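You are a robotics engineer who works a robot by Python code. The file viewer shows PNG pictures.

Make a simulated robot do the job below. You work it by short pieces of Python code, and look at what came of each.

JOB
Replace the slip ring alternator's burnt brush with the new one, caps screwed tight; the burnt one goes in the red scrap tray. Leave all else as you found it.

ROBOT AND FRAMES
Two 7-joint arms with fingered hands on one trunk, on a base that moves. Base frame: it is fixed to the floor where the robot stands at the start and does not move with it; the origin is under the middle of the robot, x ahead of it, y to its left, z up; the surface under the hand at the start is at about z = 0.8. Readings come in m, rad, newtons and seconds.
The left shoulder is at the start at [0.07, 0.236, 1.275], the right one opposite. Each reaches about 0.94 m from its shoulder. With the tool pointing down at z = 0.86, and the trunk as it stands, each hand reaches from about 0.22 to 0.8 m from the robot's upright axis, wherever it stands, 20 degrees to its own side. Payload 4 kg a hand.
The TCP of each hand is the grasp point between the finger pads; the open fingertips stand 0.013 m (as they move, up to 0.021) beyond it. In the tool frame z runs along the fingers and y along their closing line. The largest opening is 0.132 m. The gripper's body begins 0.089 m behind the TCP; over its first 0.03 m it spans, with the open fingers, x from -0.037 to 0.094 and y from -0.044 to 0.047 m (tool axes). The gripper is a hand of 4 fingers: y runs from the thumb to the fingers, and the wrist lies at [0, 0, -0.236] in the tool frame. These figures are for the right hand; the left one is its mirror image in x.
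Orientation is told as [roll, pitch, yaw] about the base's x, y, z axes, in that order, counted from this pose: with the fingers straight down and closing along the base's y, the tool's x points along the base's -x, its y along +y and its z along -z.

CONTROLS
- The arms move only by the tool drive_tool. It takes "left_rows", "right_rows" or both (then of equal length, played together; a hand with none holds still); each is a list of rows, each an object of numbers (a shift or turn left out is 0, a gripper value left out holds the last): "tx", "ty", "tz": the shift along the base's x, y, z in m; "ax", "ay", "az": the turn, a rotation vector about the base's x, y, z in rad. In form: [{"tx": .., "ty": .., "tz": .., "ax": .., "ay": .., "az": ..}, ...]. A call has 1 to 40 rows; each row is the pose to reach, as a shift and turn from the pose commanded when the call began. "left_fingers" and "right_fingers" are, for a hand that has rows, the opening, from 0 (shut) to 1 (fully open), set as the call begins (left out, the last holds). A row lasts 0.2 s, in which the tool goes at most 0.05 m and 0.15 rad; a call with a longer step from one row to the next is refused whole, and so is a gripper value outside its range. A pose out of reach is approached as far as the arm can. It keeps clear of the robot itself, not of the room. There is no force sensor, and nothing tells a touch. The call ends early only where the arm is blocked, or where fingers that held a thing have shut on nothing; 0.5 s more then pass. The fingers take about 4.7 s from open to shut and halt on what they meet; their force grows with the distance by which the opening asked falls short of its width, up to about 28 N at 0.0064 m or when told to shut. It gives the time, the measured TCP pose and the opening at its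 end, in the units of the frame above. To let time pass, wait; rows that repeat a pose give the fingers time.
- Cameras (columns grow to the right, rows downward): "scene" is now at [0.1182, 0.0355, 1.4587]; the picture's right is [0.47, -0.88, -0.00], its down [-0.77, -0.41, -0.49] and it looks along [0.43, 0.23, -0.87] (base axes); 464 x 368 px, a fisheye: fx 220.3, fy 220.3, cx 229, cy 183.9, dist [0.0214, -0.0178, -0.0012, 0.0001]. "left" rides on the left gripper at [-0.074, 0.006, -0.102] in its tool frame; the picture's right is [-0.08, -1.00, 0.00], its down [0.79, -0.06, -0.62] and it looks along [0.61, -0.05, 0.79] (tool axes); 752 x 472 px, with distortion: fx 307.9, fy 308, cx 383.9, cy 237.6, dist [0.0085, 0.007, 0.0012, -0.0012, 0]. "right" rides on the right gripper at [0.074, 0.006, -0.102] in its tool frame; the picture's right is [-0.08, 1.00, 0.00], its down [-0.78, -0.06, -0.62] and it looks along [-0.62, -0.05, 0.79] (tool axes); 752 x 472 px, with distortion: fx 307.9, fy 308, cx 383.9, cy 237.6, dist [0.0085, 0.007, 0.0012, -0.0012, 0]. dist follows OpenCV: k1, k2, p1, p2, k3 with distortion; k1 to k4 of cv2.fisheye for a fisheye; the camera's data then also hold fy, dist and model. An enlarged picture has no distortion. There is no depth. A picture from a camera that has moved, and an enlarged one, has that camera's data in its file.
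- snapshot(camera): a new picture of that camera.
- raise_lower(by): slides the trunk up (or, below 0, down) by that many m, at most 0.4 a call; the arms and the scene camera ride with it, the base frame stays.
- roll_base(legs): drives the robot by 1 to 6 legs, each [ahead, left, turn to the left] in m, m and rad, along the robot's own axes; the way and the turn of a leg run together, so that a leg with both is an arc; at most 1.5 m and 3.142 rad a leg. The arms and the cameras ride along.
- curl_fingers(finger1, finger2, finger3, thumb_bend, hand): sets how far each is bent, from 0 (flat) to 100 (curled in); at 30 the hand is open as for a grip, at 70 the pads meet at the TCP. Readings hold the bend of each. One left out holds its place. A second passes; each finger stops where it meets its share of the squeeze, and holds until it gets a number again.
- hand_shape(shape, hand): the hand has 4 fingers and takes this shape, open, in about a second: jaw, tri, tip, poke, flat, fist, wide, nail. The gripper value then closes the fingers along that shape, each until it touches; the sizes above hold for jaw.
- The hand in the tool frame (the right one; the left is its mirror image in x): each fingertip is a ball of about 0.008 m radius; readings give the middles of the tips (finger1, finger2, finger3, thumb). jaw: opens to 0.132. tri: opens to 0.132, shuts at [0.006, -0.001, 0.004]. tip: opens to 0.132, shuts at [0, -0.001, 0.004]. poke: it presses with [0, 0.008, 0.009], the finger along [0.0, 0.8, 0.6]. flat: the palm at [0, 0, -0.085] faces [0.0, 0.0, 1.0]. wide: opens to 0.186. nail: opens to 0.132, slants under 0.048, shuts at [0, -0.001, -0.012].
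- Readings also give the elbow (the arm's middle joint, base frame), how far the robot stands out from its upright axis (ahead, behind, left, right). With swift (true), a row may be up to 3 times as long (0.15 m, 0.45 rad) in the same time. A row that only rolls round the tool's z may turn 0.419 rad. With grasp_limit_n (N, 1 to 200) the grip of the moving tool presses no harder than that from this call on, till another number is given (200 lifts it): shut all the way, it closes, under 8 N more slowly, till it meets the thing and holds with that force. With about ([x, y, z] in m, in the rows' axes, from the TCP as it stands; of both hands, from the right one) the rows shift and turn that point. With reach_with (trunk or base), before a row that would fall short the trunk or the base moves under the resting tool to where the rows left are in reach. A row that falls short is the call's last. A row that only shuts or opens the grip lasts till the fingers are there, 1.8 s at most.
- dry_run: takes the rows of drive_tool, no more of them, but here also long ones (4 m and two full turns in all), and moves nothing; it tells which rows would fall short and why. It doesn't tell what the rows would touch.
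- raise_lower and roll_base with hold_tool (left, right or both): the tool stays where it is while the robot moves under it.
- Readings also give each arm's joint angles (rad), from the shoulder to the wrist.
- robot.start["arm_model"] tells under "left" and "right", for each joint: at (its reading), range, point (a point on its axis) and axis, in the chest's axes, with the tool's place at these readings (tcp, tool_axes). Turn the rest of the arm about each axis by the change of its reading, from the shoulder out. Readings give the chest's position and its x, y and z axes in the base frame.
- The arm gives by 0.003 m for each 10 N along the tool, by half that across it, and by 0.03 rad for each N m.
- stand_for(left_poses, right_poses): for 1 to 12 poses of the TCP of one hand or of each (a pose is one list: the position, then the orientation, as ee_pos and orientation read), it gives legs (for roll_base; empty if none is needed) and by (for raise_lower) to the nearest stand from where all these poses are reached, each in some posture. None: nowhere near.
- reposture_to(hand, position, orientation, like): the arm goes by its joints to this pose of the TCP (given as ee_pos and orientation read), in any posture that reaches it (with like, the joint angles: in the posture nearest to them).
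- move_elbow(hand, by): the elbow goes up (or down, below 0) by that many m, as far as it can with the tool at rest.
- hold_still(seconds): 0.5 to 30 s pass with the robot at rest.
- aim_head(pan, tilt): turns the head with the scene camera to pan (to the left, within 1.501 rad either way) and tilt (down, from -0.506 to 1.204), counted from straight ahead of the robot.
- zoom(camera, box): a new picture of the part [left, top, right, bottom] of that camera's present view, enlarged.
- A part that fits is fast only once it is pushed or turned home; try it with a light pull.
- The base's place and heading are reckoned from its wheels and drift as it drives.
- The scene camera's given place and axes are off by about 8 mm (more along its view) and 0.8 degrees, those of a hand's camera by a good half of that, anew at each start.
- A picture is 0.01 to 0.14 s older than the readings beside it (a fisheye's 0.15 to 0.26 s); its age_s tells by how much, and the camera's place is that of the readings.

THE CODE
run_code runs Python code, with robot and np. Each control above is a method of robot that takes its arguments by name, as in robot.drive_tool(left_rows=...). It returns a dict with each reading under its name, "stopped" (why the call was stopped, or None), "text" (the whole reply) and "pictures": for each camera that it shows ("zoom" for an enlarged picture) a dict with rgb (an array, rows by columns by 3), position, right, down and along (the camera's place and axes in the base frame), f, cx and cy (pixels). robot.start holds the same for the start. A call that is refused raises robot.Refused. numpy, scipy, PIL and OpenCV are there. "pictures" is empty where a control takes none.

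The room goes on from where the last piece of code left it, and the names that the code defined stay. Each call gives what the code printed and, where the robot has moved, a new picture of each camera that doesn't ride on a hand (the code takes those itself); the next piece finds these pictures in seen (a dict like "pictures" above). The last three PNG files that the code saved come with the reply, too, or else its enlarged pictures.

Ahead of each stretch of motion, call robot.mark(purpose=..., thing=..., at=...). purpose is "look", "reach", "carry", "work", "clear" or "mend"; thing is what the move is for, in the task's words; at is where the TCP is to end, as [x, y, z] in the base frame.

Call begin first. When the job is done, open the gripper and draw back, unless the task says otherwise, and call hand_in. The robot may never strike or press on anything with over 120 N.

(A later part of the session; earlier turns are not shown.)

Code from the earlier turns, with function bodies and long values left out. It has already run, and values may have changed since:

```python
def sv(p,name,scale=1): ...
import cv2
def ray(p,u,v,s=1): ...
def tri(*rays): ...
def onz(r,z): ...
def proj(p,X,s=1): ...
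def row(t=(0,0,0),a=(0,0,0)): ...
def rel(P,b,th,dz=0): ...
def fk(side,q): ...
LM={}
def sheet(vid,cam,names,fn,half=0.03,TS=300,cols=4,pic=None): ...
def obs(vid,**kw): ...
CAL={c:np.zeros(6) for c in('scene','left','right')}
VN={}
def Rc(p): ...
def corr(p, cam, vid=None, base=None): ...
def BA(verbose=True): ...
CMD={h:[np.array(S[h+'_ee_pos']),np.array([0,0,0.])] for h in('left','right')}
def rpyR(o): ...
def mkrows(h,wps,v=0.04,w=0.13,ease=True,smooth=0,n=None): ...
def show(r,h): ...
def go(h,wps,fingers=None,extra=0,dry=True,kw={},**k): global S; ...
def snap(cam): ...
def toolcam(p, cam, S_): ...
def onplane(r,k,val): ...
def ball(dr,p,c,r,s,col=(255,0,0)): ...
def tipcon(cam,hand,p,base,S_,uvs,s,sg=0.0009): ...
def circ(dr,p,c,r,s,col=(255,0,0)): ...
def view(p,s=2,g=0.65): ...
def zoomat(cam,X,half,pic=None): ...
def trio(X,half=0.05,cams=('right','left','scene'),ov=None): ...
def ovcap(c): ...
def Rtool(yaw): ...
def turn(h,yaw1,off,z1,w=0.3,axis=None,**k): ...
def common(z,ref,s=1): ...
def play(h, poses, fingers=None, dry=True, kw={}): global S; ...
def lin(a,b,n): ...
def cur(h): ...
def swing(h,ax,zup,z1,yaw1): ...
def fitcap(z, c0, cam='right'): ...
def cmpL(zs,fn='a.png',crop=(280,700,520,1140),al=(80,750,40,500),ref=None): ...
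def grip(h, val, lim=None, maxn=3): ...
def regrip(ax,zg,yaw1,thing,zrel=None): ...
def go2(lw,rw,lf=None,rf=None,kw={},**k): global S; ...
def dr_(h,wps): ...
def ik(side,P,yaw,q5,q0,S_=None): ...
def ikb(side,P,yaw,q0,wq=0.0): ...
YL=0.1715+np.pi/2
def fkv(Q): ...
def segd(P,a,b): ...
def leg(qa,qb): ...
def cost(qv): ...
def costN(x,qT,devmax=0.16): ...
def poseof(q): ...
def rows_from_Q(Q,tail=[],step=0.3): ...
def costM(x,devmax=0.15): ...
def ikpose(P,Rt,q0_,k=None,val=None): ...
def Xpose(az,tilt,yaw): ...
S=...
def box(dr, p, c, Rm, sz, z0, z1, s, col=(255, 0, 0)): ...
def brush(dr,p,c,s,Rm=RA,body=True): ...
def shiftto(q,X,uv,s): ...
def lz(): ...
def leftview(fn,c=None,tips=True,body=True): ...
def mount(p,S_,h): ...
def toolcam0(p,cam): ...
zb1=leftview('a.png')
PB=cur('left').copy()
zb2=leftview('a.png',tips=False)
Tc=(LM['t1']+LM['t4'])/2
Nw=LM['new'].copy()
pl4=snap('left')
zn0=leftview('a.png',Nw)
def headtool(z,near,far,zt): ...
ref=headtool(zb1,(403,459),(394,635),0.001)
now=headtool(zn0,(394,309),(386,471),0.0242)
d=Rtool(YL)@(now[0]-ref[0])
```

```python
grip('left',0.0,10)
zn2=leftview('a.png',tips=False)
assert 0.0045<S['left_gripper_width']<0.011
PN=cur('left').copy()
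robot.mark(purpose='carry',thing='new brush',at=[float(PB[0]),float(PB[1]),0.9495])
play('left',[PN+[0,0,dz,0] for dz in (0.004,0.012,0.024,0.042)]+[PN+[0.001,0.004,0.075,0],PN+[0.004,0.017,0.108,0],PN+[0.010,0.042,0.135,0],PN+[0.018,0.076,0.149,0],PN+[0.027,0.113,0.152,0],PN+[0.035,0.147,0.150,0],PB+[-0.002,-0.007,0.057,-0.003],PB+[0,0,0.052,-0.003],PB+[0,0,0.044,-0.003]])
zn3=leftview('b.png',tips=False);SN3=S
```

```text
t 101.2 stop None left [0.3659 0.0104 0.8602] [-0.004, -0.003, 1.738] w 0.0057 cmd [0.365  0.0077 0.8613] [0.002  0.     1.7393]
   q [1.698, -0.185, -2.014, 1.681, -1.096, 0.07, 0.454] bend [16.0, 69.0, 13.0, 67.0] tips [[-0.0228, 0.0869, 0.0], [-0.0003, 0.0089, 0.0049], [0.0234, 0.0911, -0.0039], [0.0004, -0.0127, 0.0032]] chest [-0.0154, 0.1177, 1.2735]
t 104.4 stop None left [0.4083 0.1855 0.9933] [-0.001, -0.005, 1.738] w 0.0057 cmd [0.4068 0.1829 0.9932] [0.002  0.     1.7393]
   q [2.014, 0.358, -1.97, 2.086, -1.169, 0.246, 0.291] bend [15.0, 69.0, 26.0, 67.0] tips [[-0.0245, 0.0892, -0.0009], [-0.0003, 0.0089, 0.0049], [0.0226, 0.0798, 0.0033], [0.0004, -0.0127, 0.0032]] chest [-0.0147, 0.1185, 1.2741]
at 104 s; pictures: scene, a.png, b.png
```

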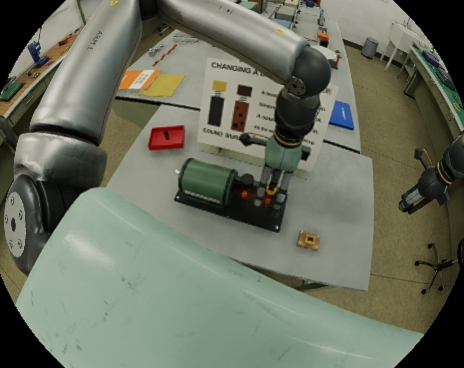

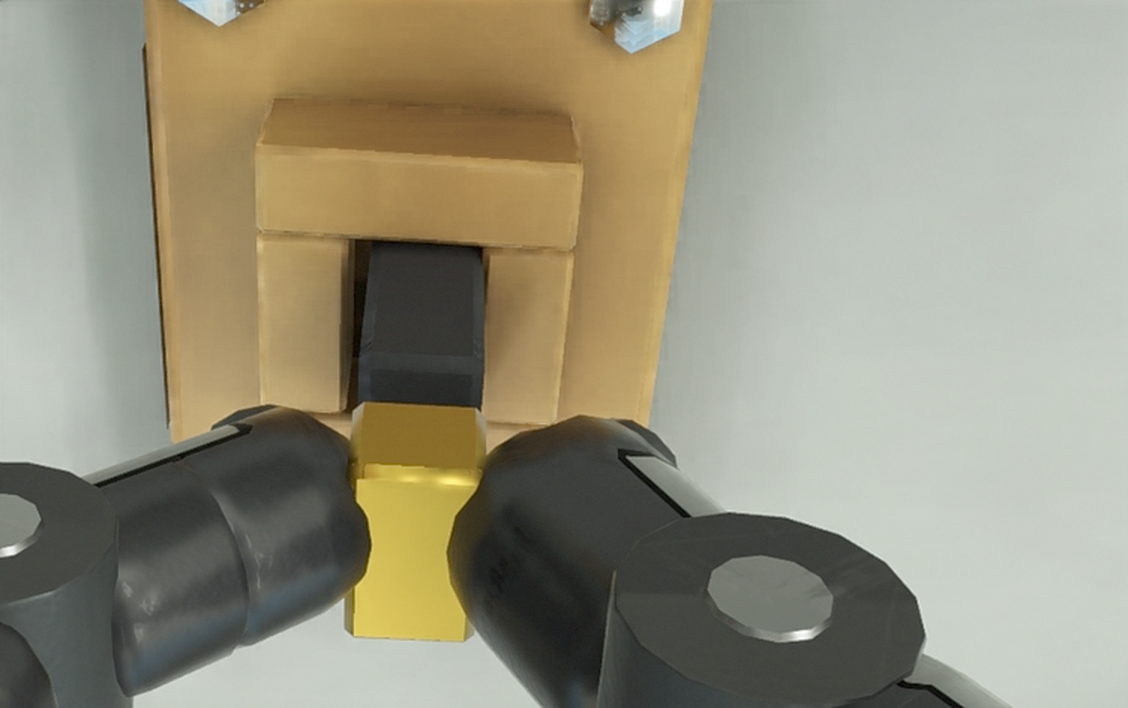

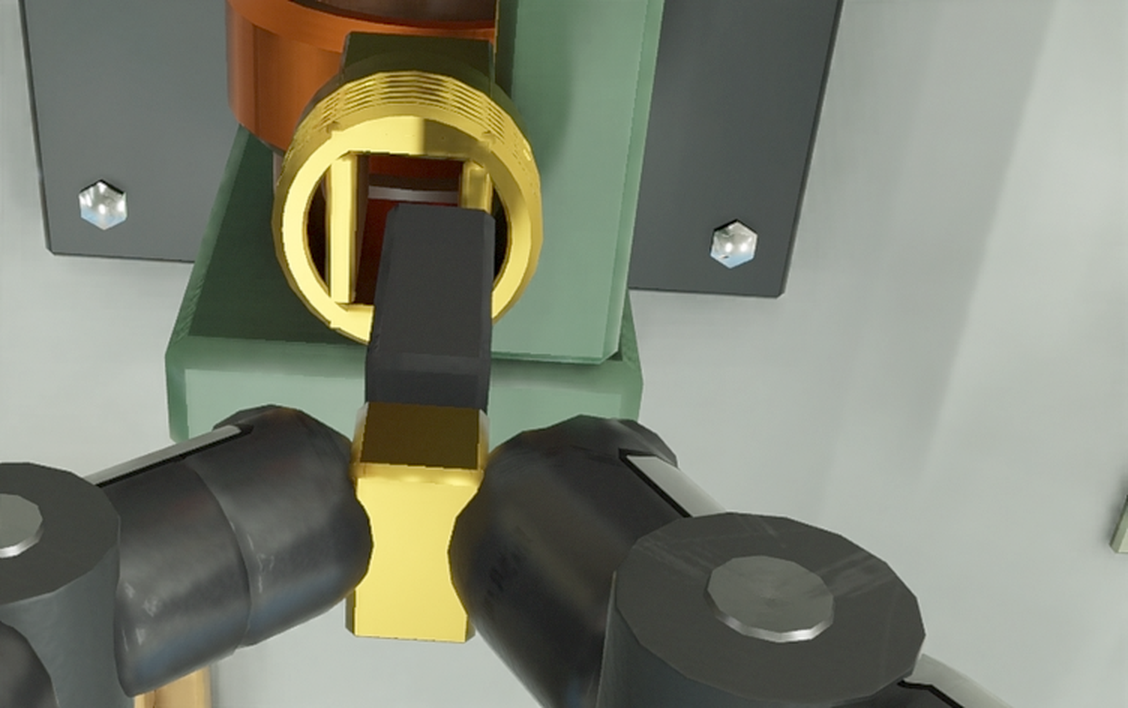

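```python
def P_(z,uv,k,val): return onplane(ray(toolcam0(z,'left'),*uv,1.5),k,val)
def ringfit(z,c0,r=0.0132):
    q=toolcam0(z,'left');im,dr=view(z,1.5)
    circ(dr,q,c0,r,1.5,(0,0,255));return im
print('ref slot near edge',P_(zb1,(413,355),2,0.0145),'corners',P_(zb1,(334,350),2,0.0145),P_(zb1,(493,360),2,0.0145))
print('ref head',headtool(zb1,(403,459),(394,635),0.001))
print('burnt bottom',P_(zb2,(435,200),2,0.047),' slot then',P_(zb2,(425,102),2,0.0695))
print('new head',headtool(zn3,(417,466),(409,639),0.0005))
print('new bottom',P_(zn3,(440,208),2,0.0465),P_(zn3,(385,214),2,0.0465),P_(zn3,(495,220),2,0.0465))
print('slot now',P_(zn3,(412,156),2,0.0585),'corners',P_(zn3,(351,152),2,0.0585),P_(zn3,(473,161),2,0.0585))
z=robot.zoom(camera='left',box=[325,125,425,190])['pictures']['zoom'];im,dr=view(z,1.5);im.save('a.png');zn4=z
zz=zoomat('scene',LM['burnt']+[0,0,0.0],0.035);im,dr=view(zz,2);im.save('b.png')
```

```text
ref slot near edge [-0.0078 -0.0009  0.0145] corners [-0.0078  0.0052  0.0145] [-0.0078 -0.0071  0.0145]
ref head (array([ 0.0011, -0.0006,  0.001 ]), np.float64(0.016119928522803032))
burnt bottom [-0.0063 -0.0019  0.047 ]  slot then [-0.0073 -0.0002  0.0695]
new head (array([ 0.0012, -0.0017,  0.0005]), np.float64(0.015833517361423657))
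new bottom [-0.0058 -0.0024  0.0465] [-0.0048  0.0028  0.0465] [-0.0049 -0.0076  0.0465]
slot now [-0.0058  0.0007  0.0585] corners [-0.0058  0.0068  0.0585] [-0.0057 -0.0054  0.0585]
at 104 s; pictures: a.png, b.png
```

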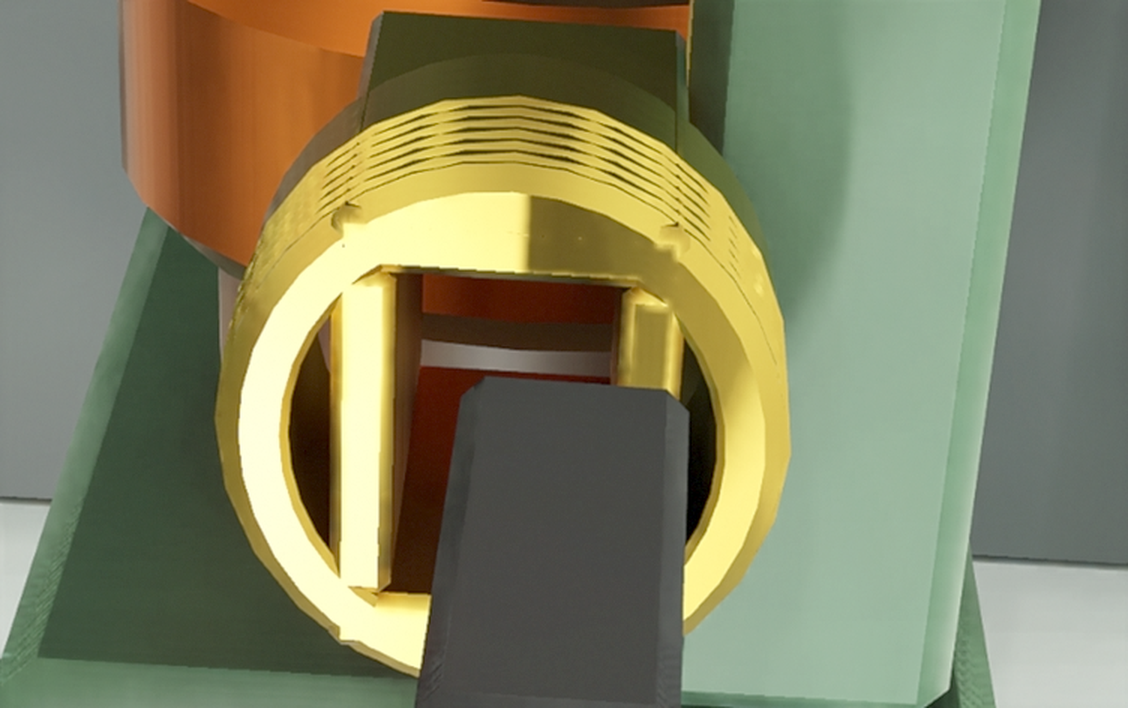

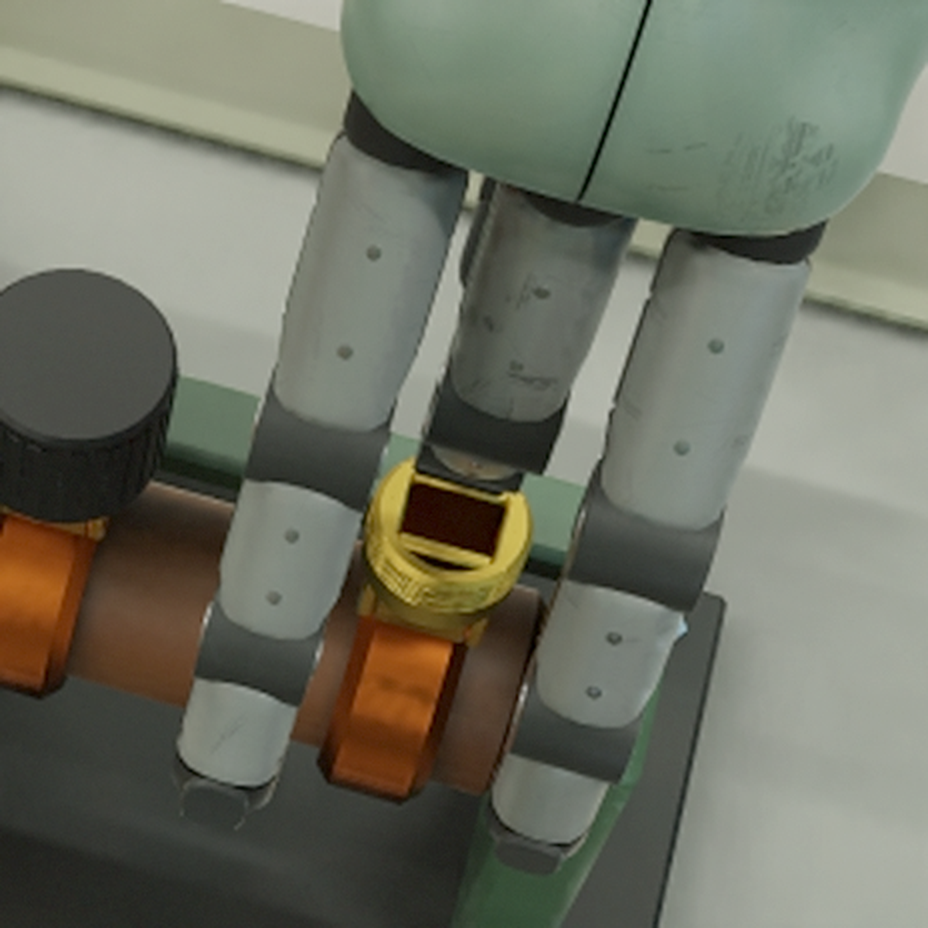

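```python
d=Rtool(YL)@np.array([0.0015,0.0031,0.009])
a=cur('left');play('left',[a+np.r_[d*[0.8,0.8,0.5],0],a+np.r_[d,0]])
def lz2(): return robot.zoom(camera='left',box=[325,125,425,190])['pictures']['zoom']
zn5=lz2();view(zn5,1.5)[0].save('a.png')
zn6=leftview('b.png',tips=False)
```

```text
t 105.1 stop None left [0.4047 0.1836 0.986 ] [0.001, -0.007, 1.738] w 0.0057 cmd [0.404  0.1809 0.9842] [0.002  0.     1.7393]
   q [1.997, 0.349, -1.976, 2.087, -1.164, 0.225, 0.302] bend [15.0, 69.0, 26.0, 67.0] tips [[-0.0245, 0.0892, -0.0009], [-0.0003, 0.0089, 0.0049], [0.0226, 0.0798, 0.0033], [0.0004, -0.0127, 0.0032]] chest [-0.0145, 0.1184, 1.2741]
at 105 s; pictures: scene, a.png, b.png
```

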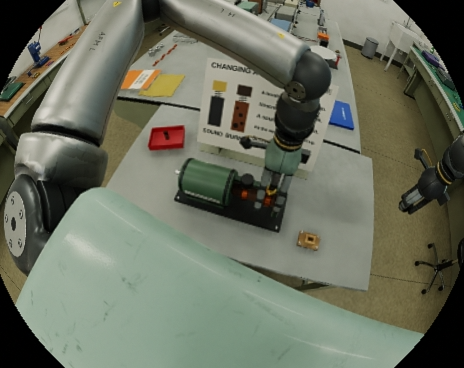

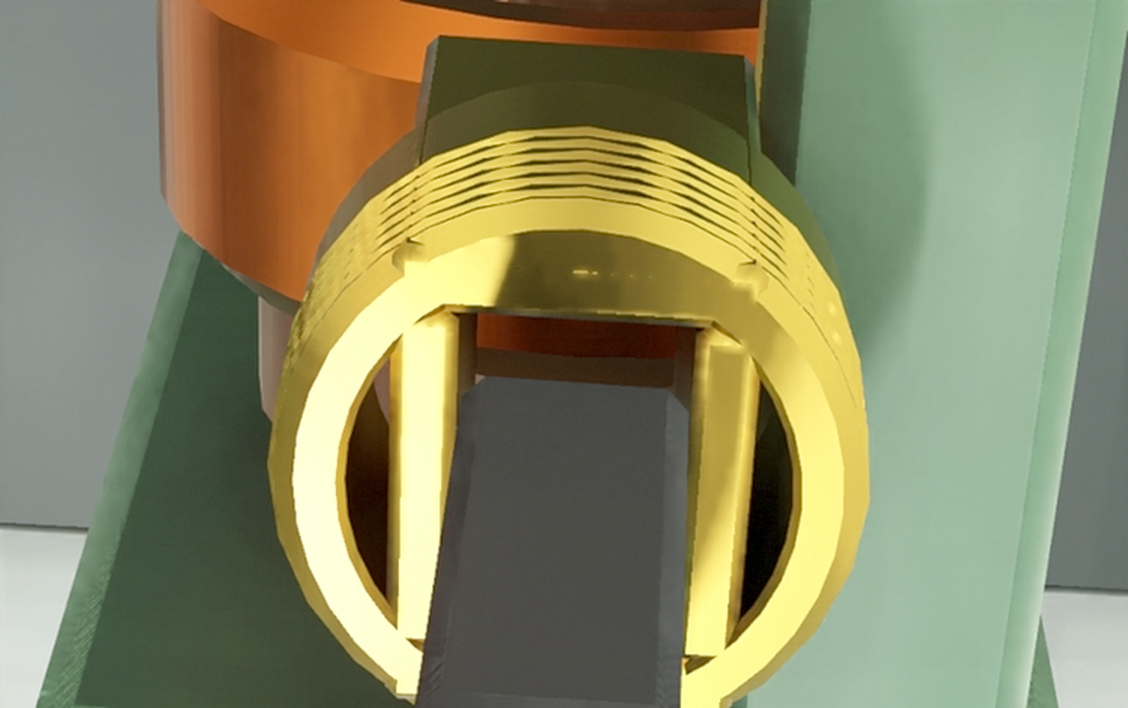

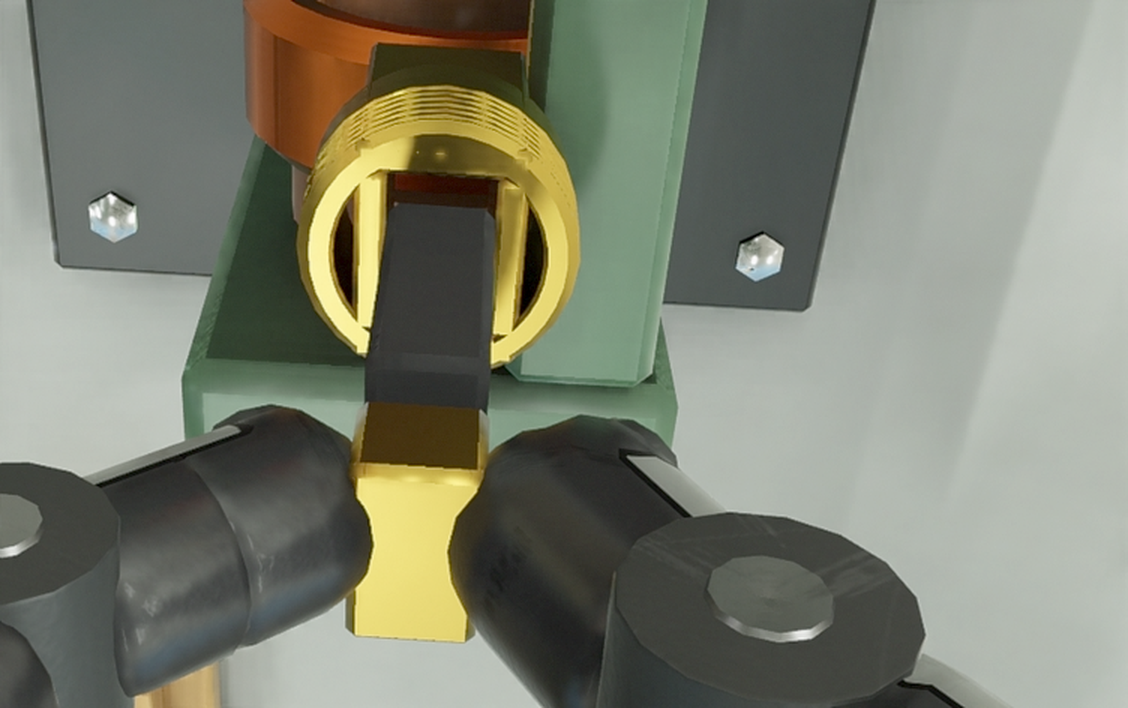

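```python
print(P_(zn5,(578,316),2,0.0500),P_(zn5,(576,383),2,0.0465))
robot.mark(purpose='work',thing='new brush (push into the holder)',at=[0.405,0.182,0.949])
a=cur('left');play('left',[a+[0,0,-0.0035,0],a+[0,0,-0.007,0],a+[0,0,-0.011,0]])
zn7=leftview('b.png',tips=False)
```

```text
[-0.0076 -0.0025  0.05  ] [-0.006  -0.0025  0.0465]
t 106.0 stop None left [0.405  0.1829 0.9732] [0.0, -0.005, 1.739] w 0.0057 cmd [0.404  0.1809 0.9732] [0.002  0.     1.7393]
   q [1.976, 0.344, -1.988, 2.082, -1.155, 0.201, 0.3] bend [15.0, 69.0, 26.0, 67.0] tips [[-0.0245, 0.0892, -0.0009], [-0.0003, 0.0089, 0.0049], [0.0226, 0.0798, 0.0033], [0.0004, -0.0127, 0.0032]] chest [-0.0145, 0.1185, 1.2741]
at 106 s; pictures: scene, b.png
```

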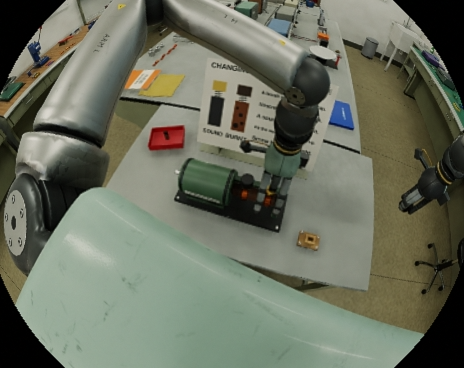

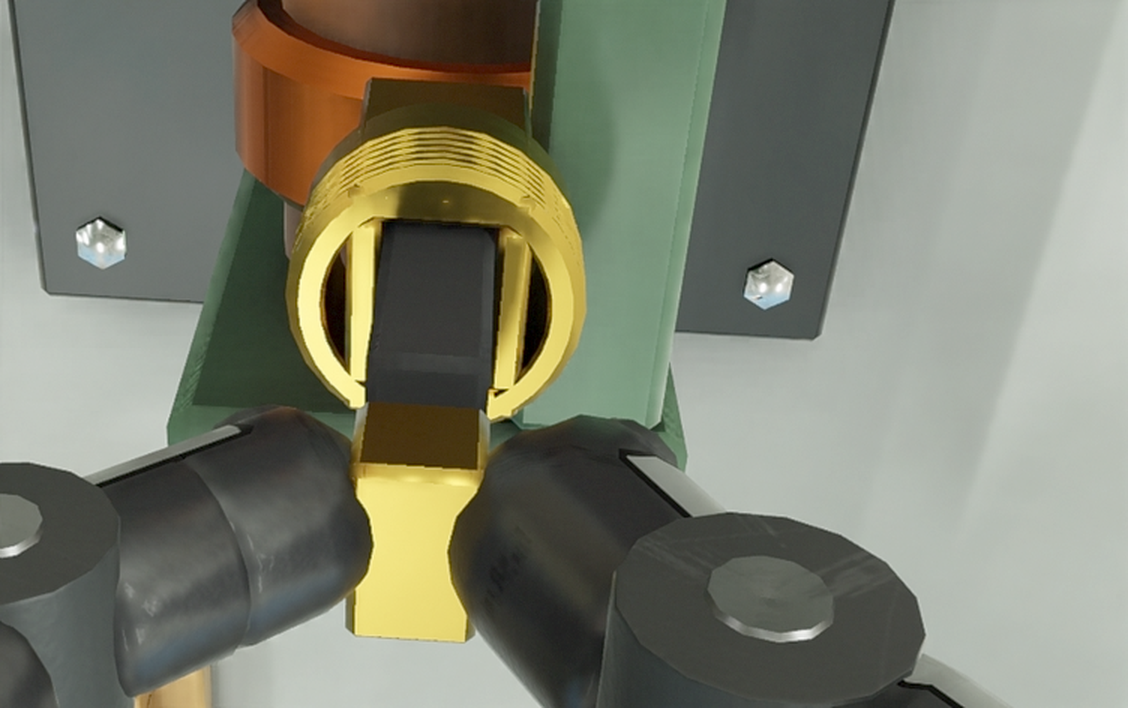

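```python
a=cur('left');b=a.copy();b[0]+=0.0009;b[1]+=0.0003;b[2]=0.9483
play('left',[a+(b-a)*s for s in(0.2,0.45,0.7,0.88,1)])
zn8=leftview('a.png',tips=False)
```

```text
t 107.3 stop None left [0.406  0.1827 0.9489] [0.0, -0.007, 1.737] w 0.0057 cmd [0.4049 0.1812 0.9483] [0.002  0.     1.7393]
   q [1.923, 0.33, -2.016, 2.061, -1.136, 0.145, 0.286] bend [15.0, 69.0, 26.0, 67.0] tips [[-0.0245, 0.0892, -0.0009], [-0.0003, 0.0089, 0.0049], [0.0226, 0.0798, 0.0033], [0.0004, -0.0127, 0.0032]] chest [-0.0147, 0.1187, 1.2742]
at 107 s; pictures: scene, a.png
```

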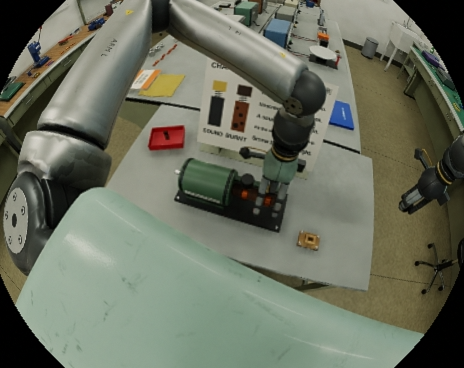

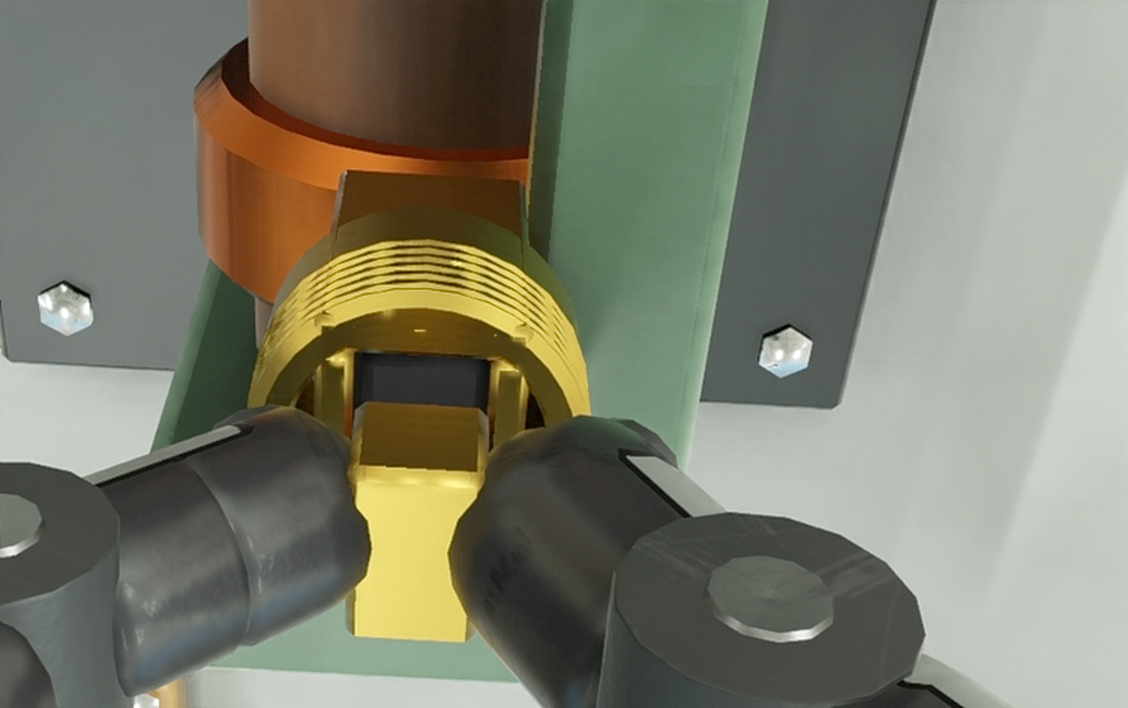

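```python
robot.mark(purpose='clear',thing='new brush',at=[0.45,0.48,1.03])
grip('left',0.22)
zn9=leftview('a.png',tips=False)
p=CMD['left'][0]
go('left',[[p[0],p[1],1.005],[0.45,0.48,1.03,0,0,YL-0.2]],smooth=2,fingers=0.6,v=0.04)
zl10=zoomat('left',LM['burnt']+[0,0.02,-0.005],0.045);im,dr=view(zl10,1.5);brush(dr,corr(zl10,'left'),LM['burnt'],1.5,body=False);im.save('b.png')
zs10=zoomat('scene',[0.407,0.1826,0.94],0.035);view(zs10,2)[0].save('c.png')
print(fitcap(zoomat('right',np.array(S['right_ee_pos'])-[0,0,0.003],0.045),[0,0,-0.0095]))
```

```text
t 109.0 stop None left [0.406  0.1822 0.9485] [-0.001, -0.005, 1.739] w 0.0283 cmd [0.4049 0.1812 0.9483] [0.002  0.     1.7393]
   q [1.923, 0.33, -2.016, 2.063, -1.136, 0.143, 0.288] bend [2.0, 61.0, 2.0, 61.0] tips [[-0.0223, 0.1008, -0.011], [-0.0002, 0.0233, 0.0047], [0.023, 0.1013, -0.0114], [-0.0001, -0.0241, 0.0036]] chest [-0.0146, 0.1185, 1.2741]
t 111.5 stop None left [0.45   0.4837 1.0292] [0.003, 0.0, 1.544] w 0.0784 cmd [0.45 0.48 1.03] [0.     0.     1.5423]
   q [2.288, 1.038, -2.288, 1.979, -1.365, 0.283, -0.75] bend [1.0, 46.0, 1.0, 47.0] tips [[-0.0233, 0.1031, -0.0119], [0.0007, 0.0476, 0.0062], [0.0232, 0.1035, -0.0115], [0.0008, -0.0492, 0.0042]] chest [-0.0148, 0.1215, 1.2746]
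(array([-0.0008,  0.002 , -0.0095]), array([-0.0009,  0.002 , -0.0095]), np.float64(-98.36286230351953))
at 112 s; pictures: scene, a.png, b.png, c.png
```

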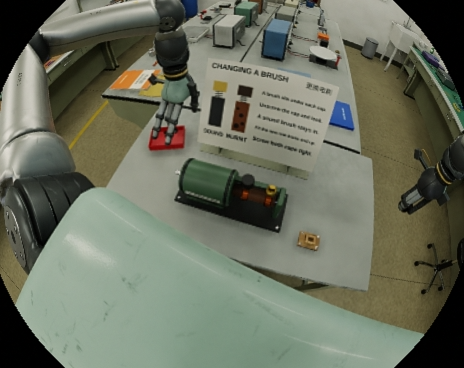

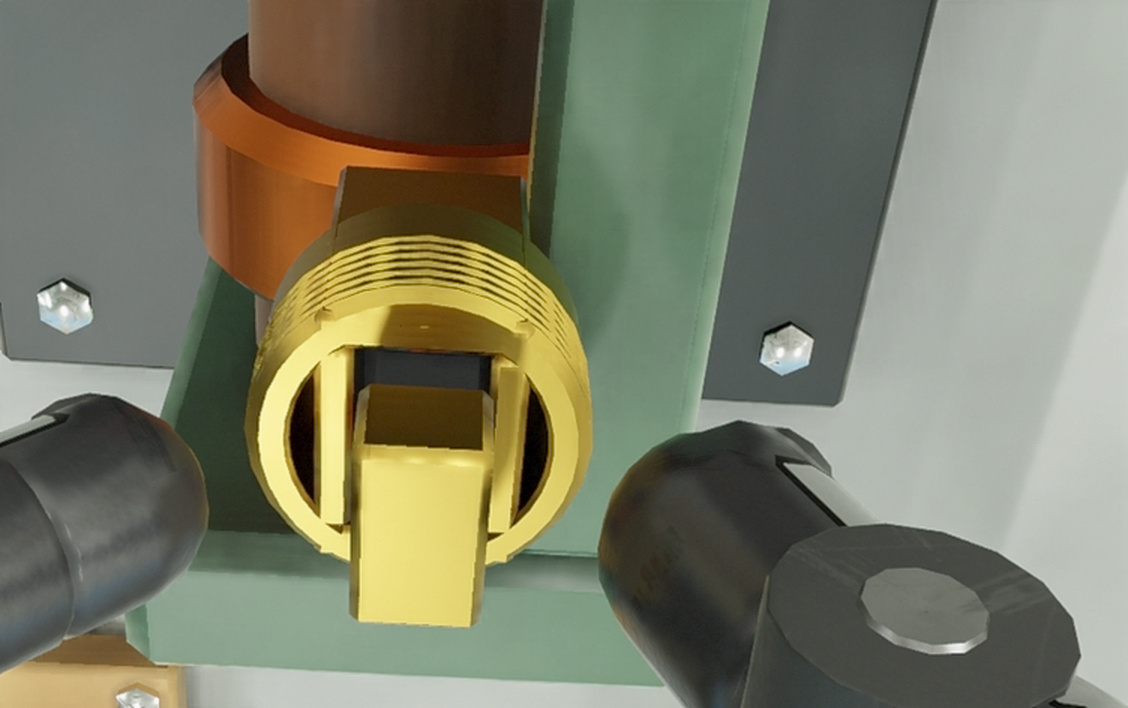

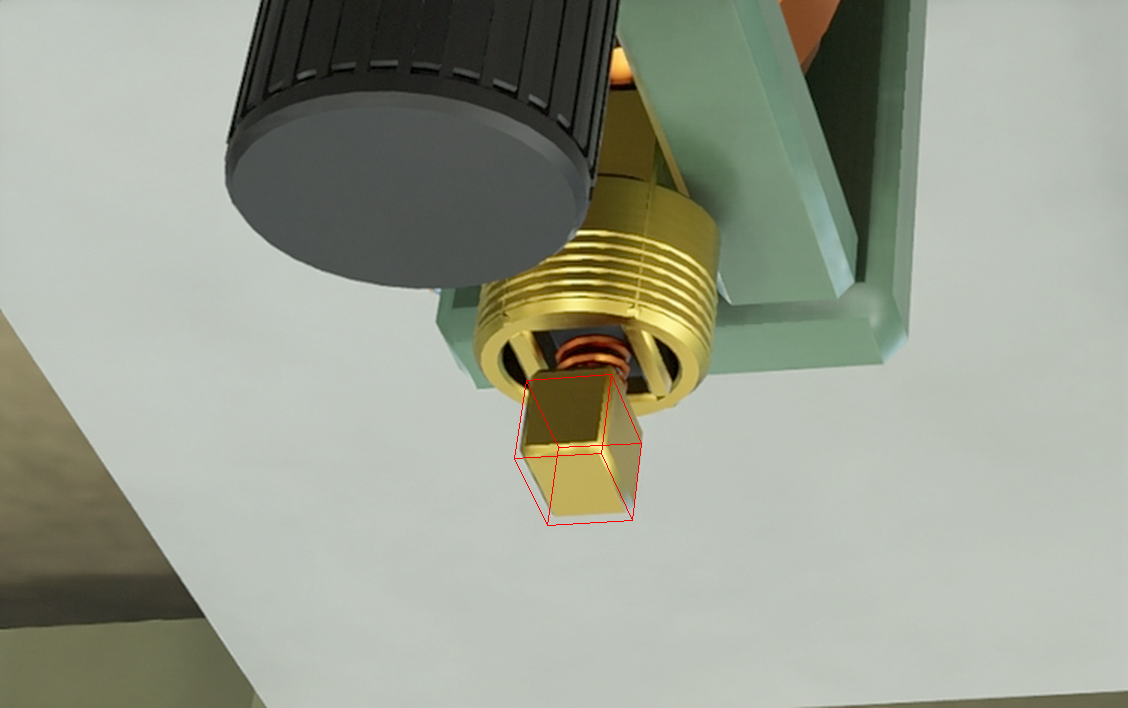

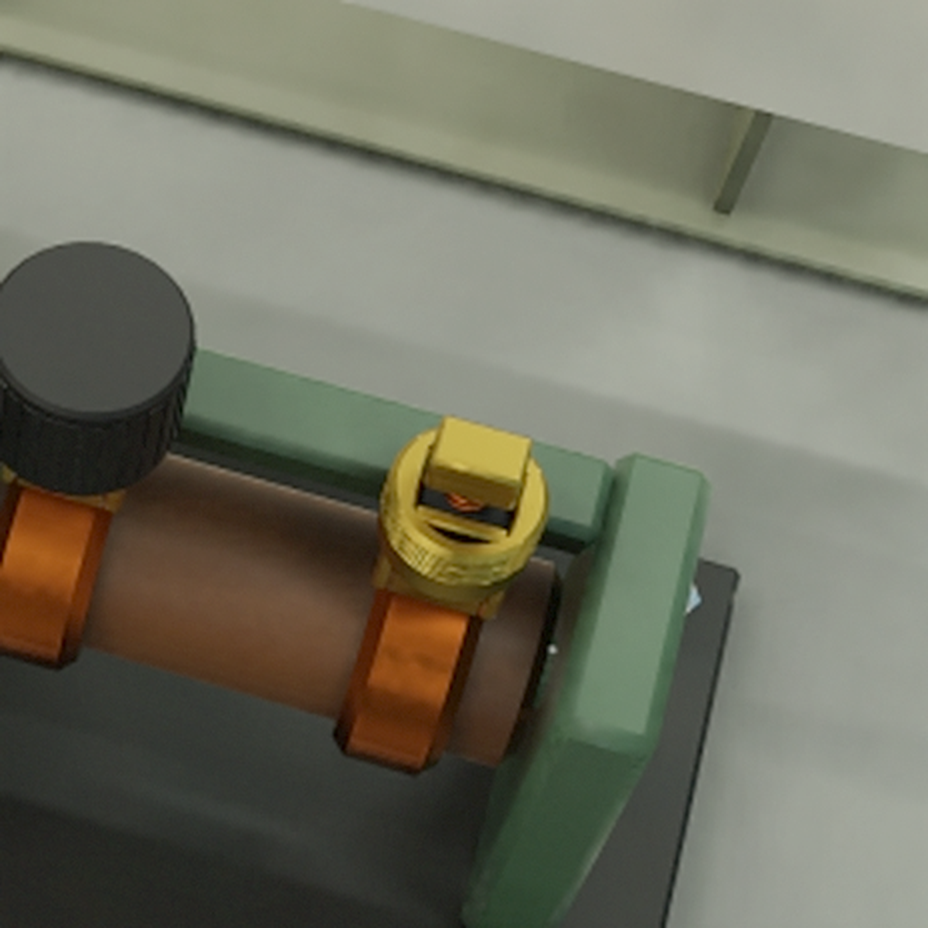

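```python
robot.mark(purpose='carry',thing='right-hand brush cap',at=[0.405,0.1825,0.949])
go('right',[[0.4055,0.1826,1.015,4.75],[0.4055,0.1826,0.974,4.8]],smooth=2,v=0.04)
def rz(): return robot.zoom(camera='right',box=[285,130,505,290])['pictures']['zoom']
def look3(tag=''):
    a=rz();view(a,1.5)[0].save('a.png')
    b=robot.zoom(camera='left',box=BOXL)['pictures']['zoom'];view(b,1.5)[0].save('b.png')
    c=robot.zoom(camera='scene',box=[250,170,290,210])['pictures']['zoom'];view(c,2)[0].save('c.png')
    return dict(right=a,left=b,scene=c)
u,v=proj(corr(snap('left'),'left'),[0.404,0.19,0.948])[0];BOXL=[int(u-68),int(v-40),int(u+68),int(v+45)];print(BOXL)
H0=look3();SH0=S
```

```text
t 115.2 stop None right [0.4061 0.1824 0.9737] [0.002, 0.002, -1.484] w 0.0198 cmd [0.4055 0.1826 0.974 ] [0.  0.  4.8]
   q [2.032, -0.033, -2.023, 1.829, -1.005, 0.326, -2.951] bend [71.0, 60.0, 72.0, 61.0] tips [[0.0234, 0.0076, 0.005], [-0.0004, 0.0252, 0.0038], [-0.0233, 0.0033, 0.0053], [0.0001, -0.0233, 0.0033]] chest [-0.015, 0.1234, 1.2747]
[259, 348, 395, 433]
at 115 s; pictures: scene, a.png, b.png, c.png
```

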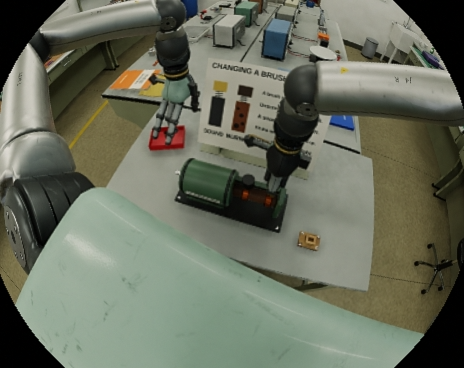

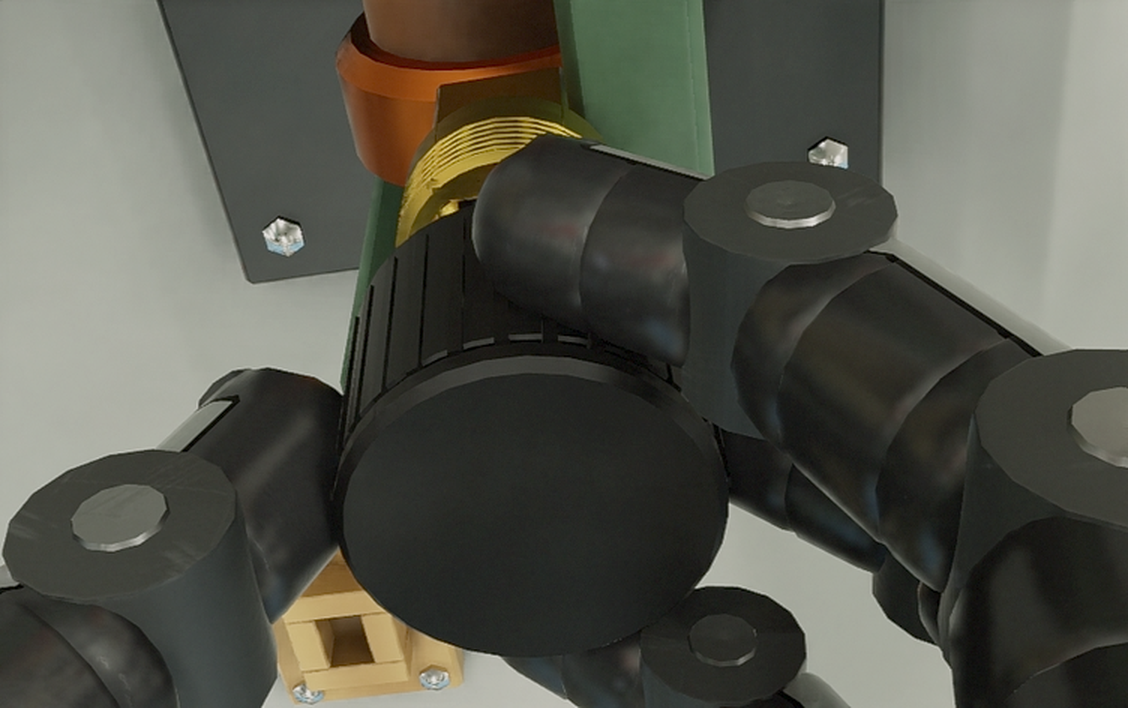

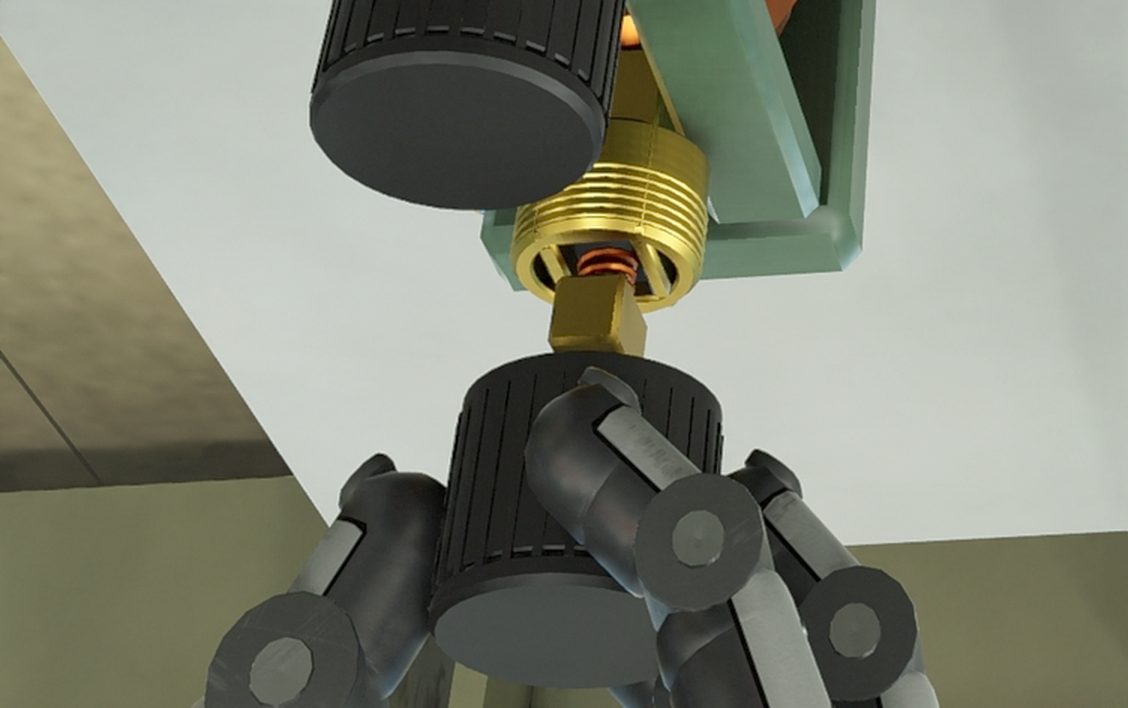

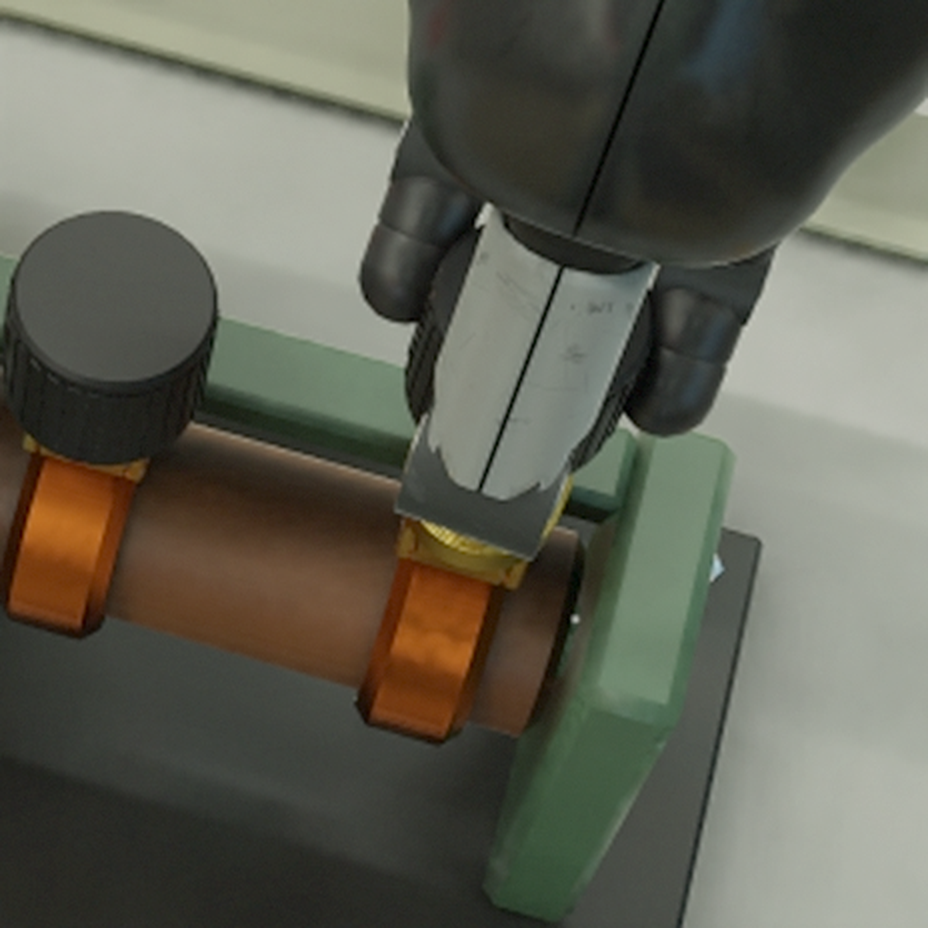

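```python
ax=LM['capB'][:2]
q=shiftto(corr(H0['left'],'left'),np.r_[ax,0.935],(607,271),1.5);im,dr=view(H0['left'],1.5)
circ(dr,q,np.r_[ax,0.935],0.013,1.5,(0,0,255));circ(dr,q,LM['capA'],0.017,1.5);circ(dr,q,np.r_[ax,0.9835],0.017,1.5);circ(dr,q,np.r_[ax,0.9545],0.018,1.5,(0,255,0));im.save('b.png')
q=corr(H0['right'],'right');print(proj(q,LM['pNR'],1.5),proj(q,LM['pFR'],1.5));q=shiftto(q,LM['pNR'],(284,237),1.5);im,dr=view(H0['right'],1.5)
circ(dr,q,np.r_[ax,0.935],0.013,1.5,(0,0,255));circ(dr,q,np.r_[ax,0.9835],0.017,1.5);circ(dr,q,np.r_[ax,0.9545],0.018,1.5,(0,255,0));im.save('a.png')
```

```text
[[277.2882 235.5438]] [[821.8591 157.3924]]
at 115 s; pictures: b.png, a.png
```

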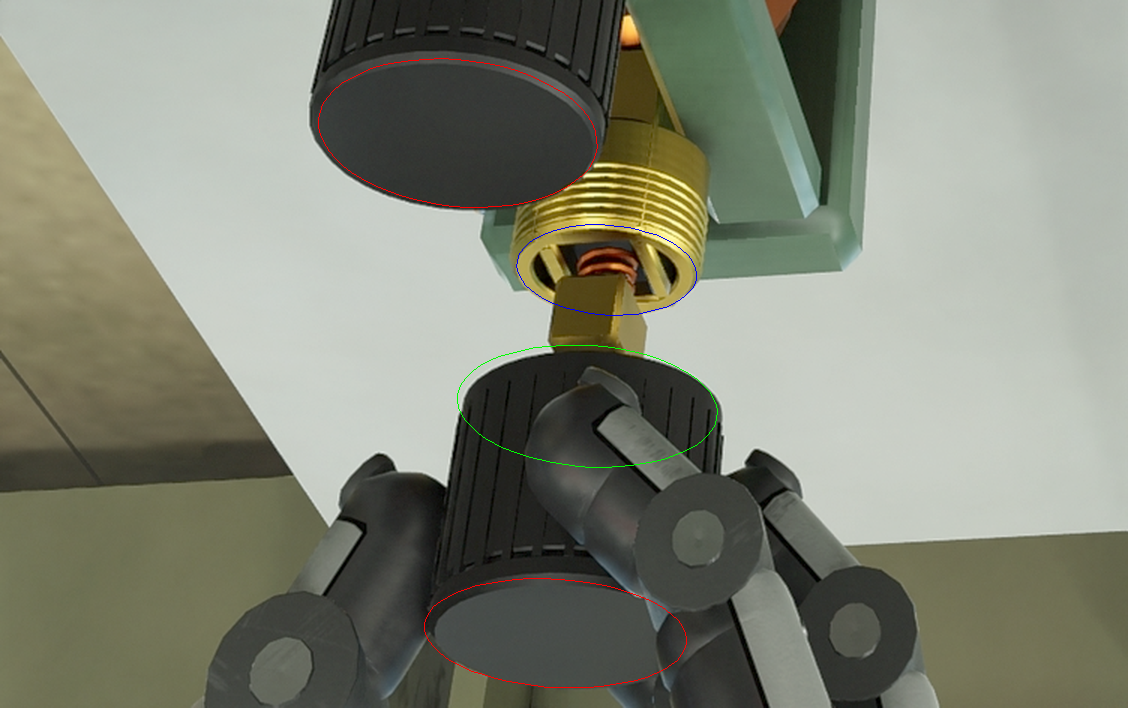

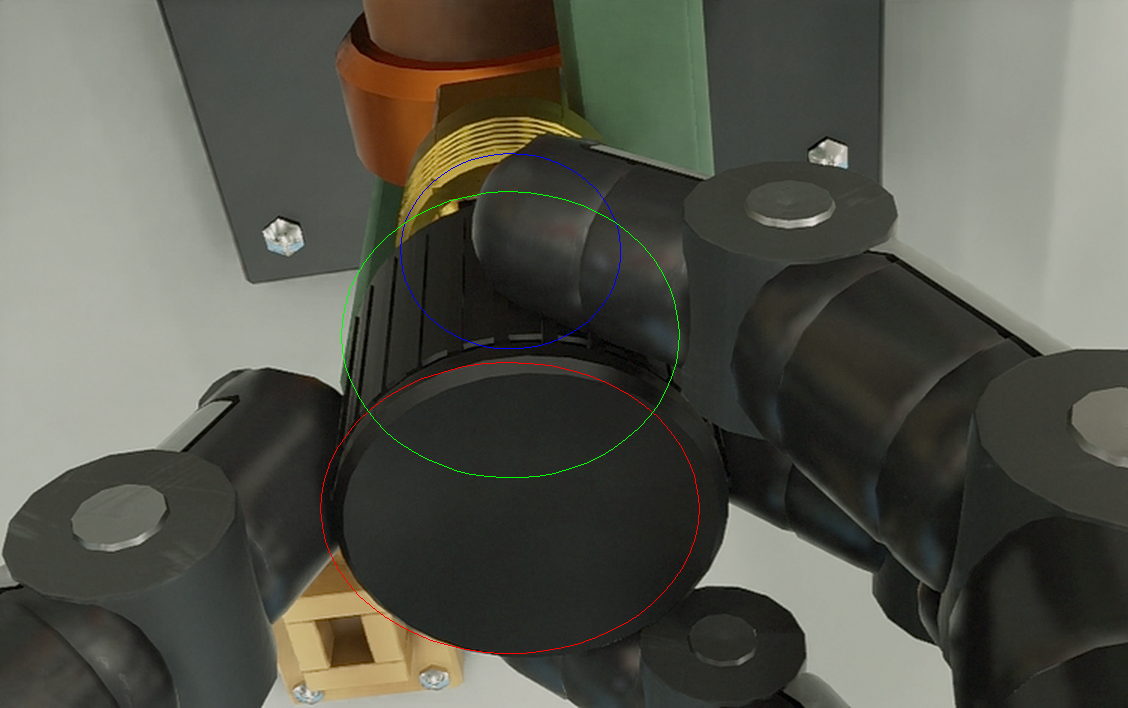

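```python
a=cur('right')+[-0.0012,0.0004,0,0]
play('right',[np.r_[a[:2],zz,a[3]] for zz in(0.969,0.963,0.958,0.954,0.9505,0.9478)])
H1=look3();SH1=S
def ovL(H,zt,fn='b.png'):
    z=H['left'];q=shiftto(corr(H0['left'],'left'),np.r_[ax,0.935],(607,271),1.5)
    g0=cv2.cvtColor(H0['left']['rgb'],cv2.COLOR_RGB2GRAY).astype(np.float32);g=cv2.cvtColor(z['rgb'],cv2.COLOR_RGB2GRAY).astype(np.float32)
    Wm=np.eye(2,3,dtype=np.float32);_,Wm=cv2.findTransformECC(g0[0:85,190:400],g[0:85,190:400],Wm,cv2.MOTION_TRANSLATION)
    q['cx']+=Wm[0,2];q['cy']+=Wm[1,2];im,dr=view(z,1.5)
    circ(dr,q,LM['capA'],0.017,1.5);circ(dr,q,np.r_[ax,zt],0.017,1.5);circ(dr,q,np.r_[ax,zt-0.0285],0.018,1.5,(0,255,0));im.save(fn);return q
ovL(H1,0.9588)
print(fitcap(H1['right'],[0,0,-0.0095]))
```

```text
t 116.9 stop None right [0.4042 0.1822 0.9478] [0.004, 0.001, -1.482] w 0.0197 cmd [0.4043 0.183  0.9478] [0.  0.  4.8]
   q [1.984, -0.052, -2.056, 1.817, -0.986, 0.279, -2.951] bend [71.0, 60.0, 72.0, 61.0] tips [[0.0233, 0.0062, 0.0057], [-0.0004, 0.0252, 0.0038], [-0.023, 0.0022, 0.0049], [-0.0006, -0.0217, 0.0034]] chest [-0.0153, 0.1231, 1.2747]
(array([-0.0012,  0.002 , -0.0095]), array([-0.001 ,  0.0019, -0.0096]), np.float64(-96.38601469378665))
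at 117 s; pictures: scene, a.png, c.png, b.png
```

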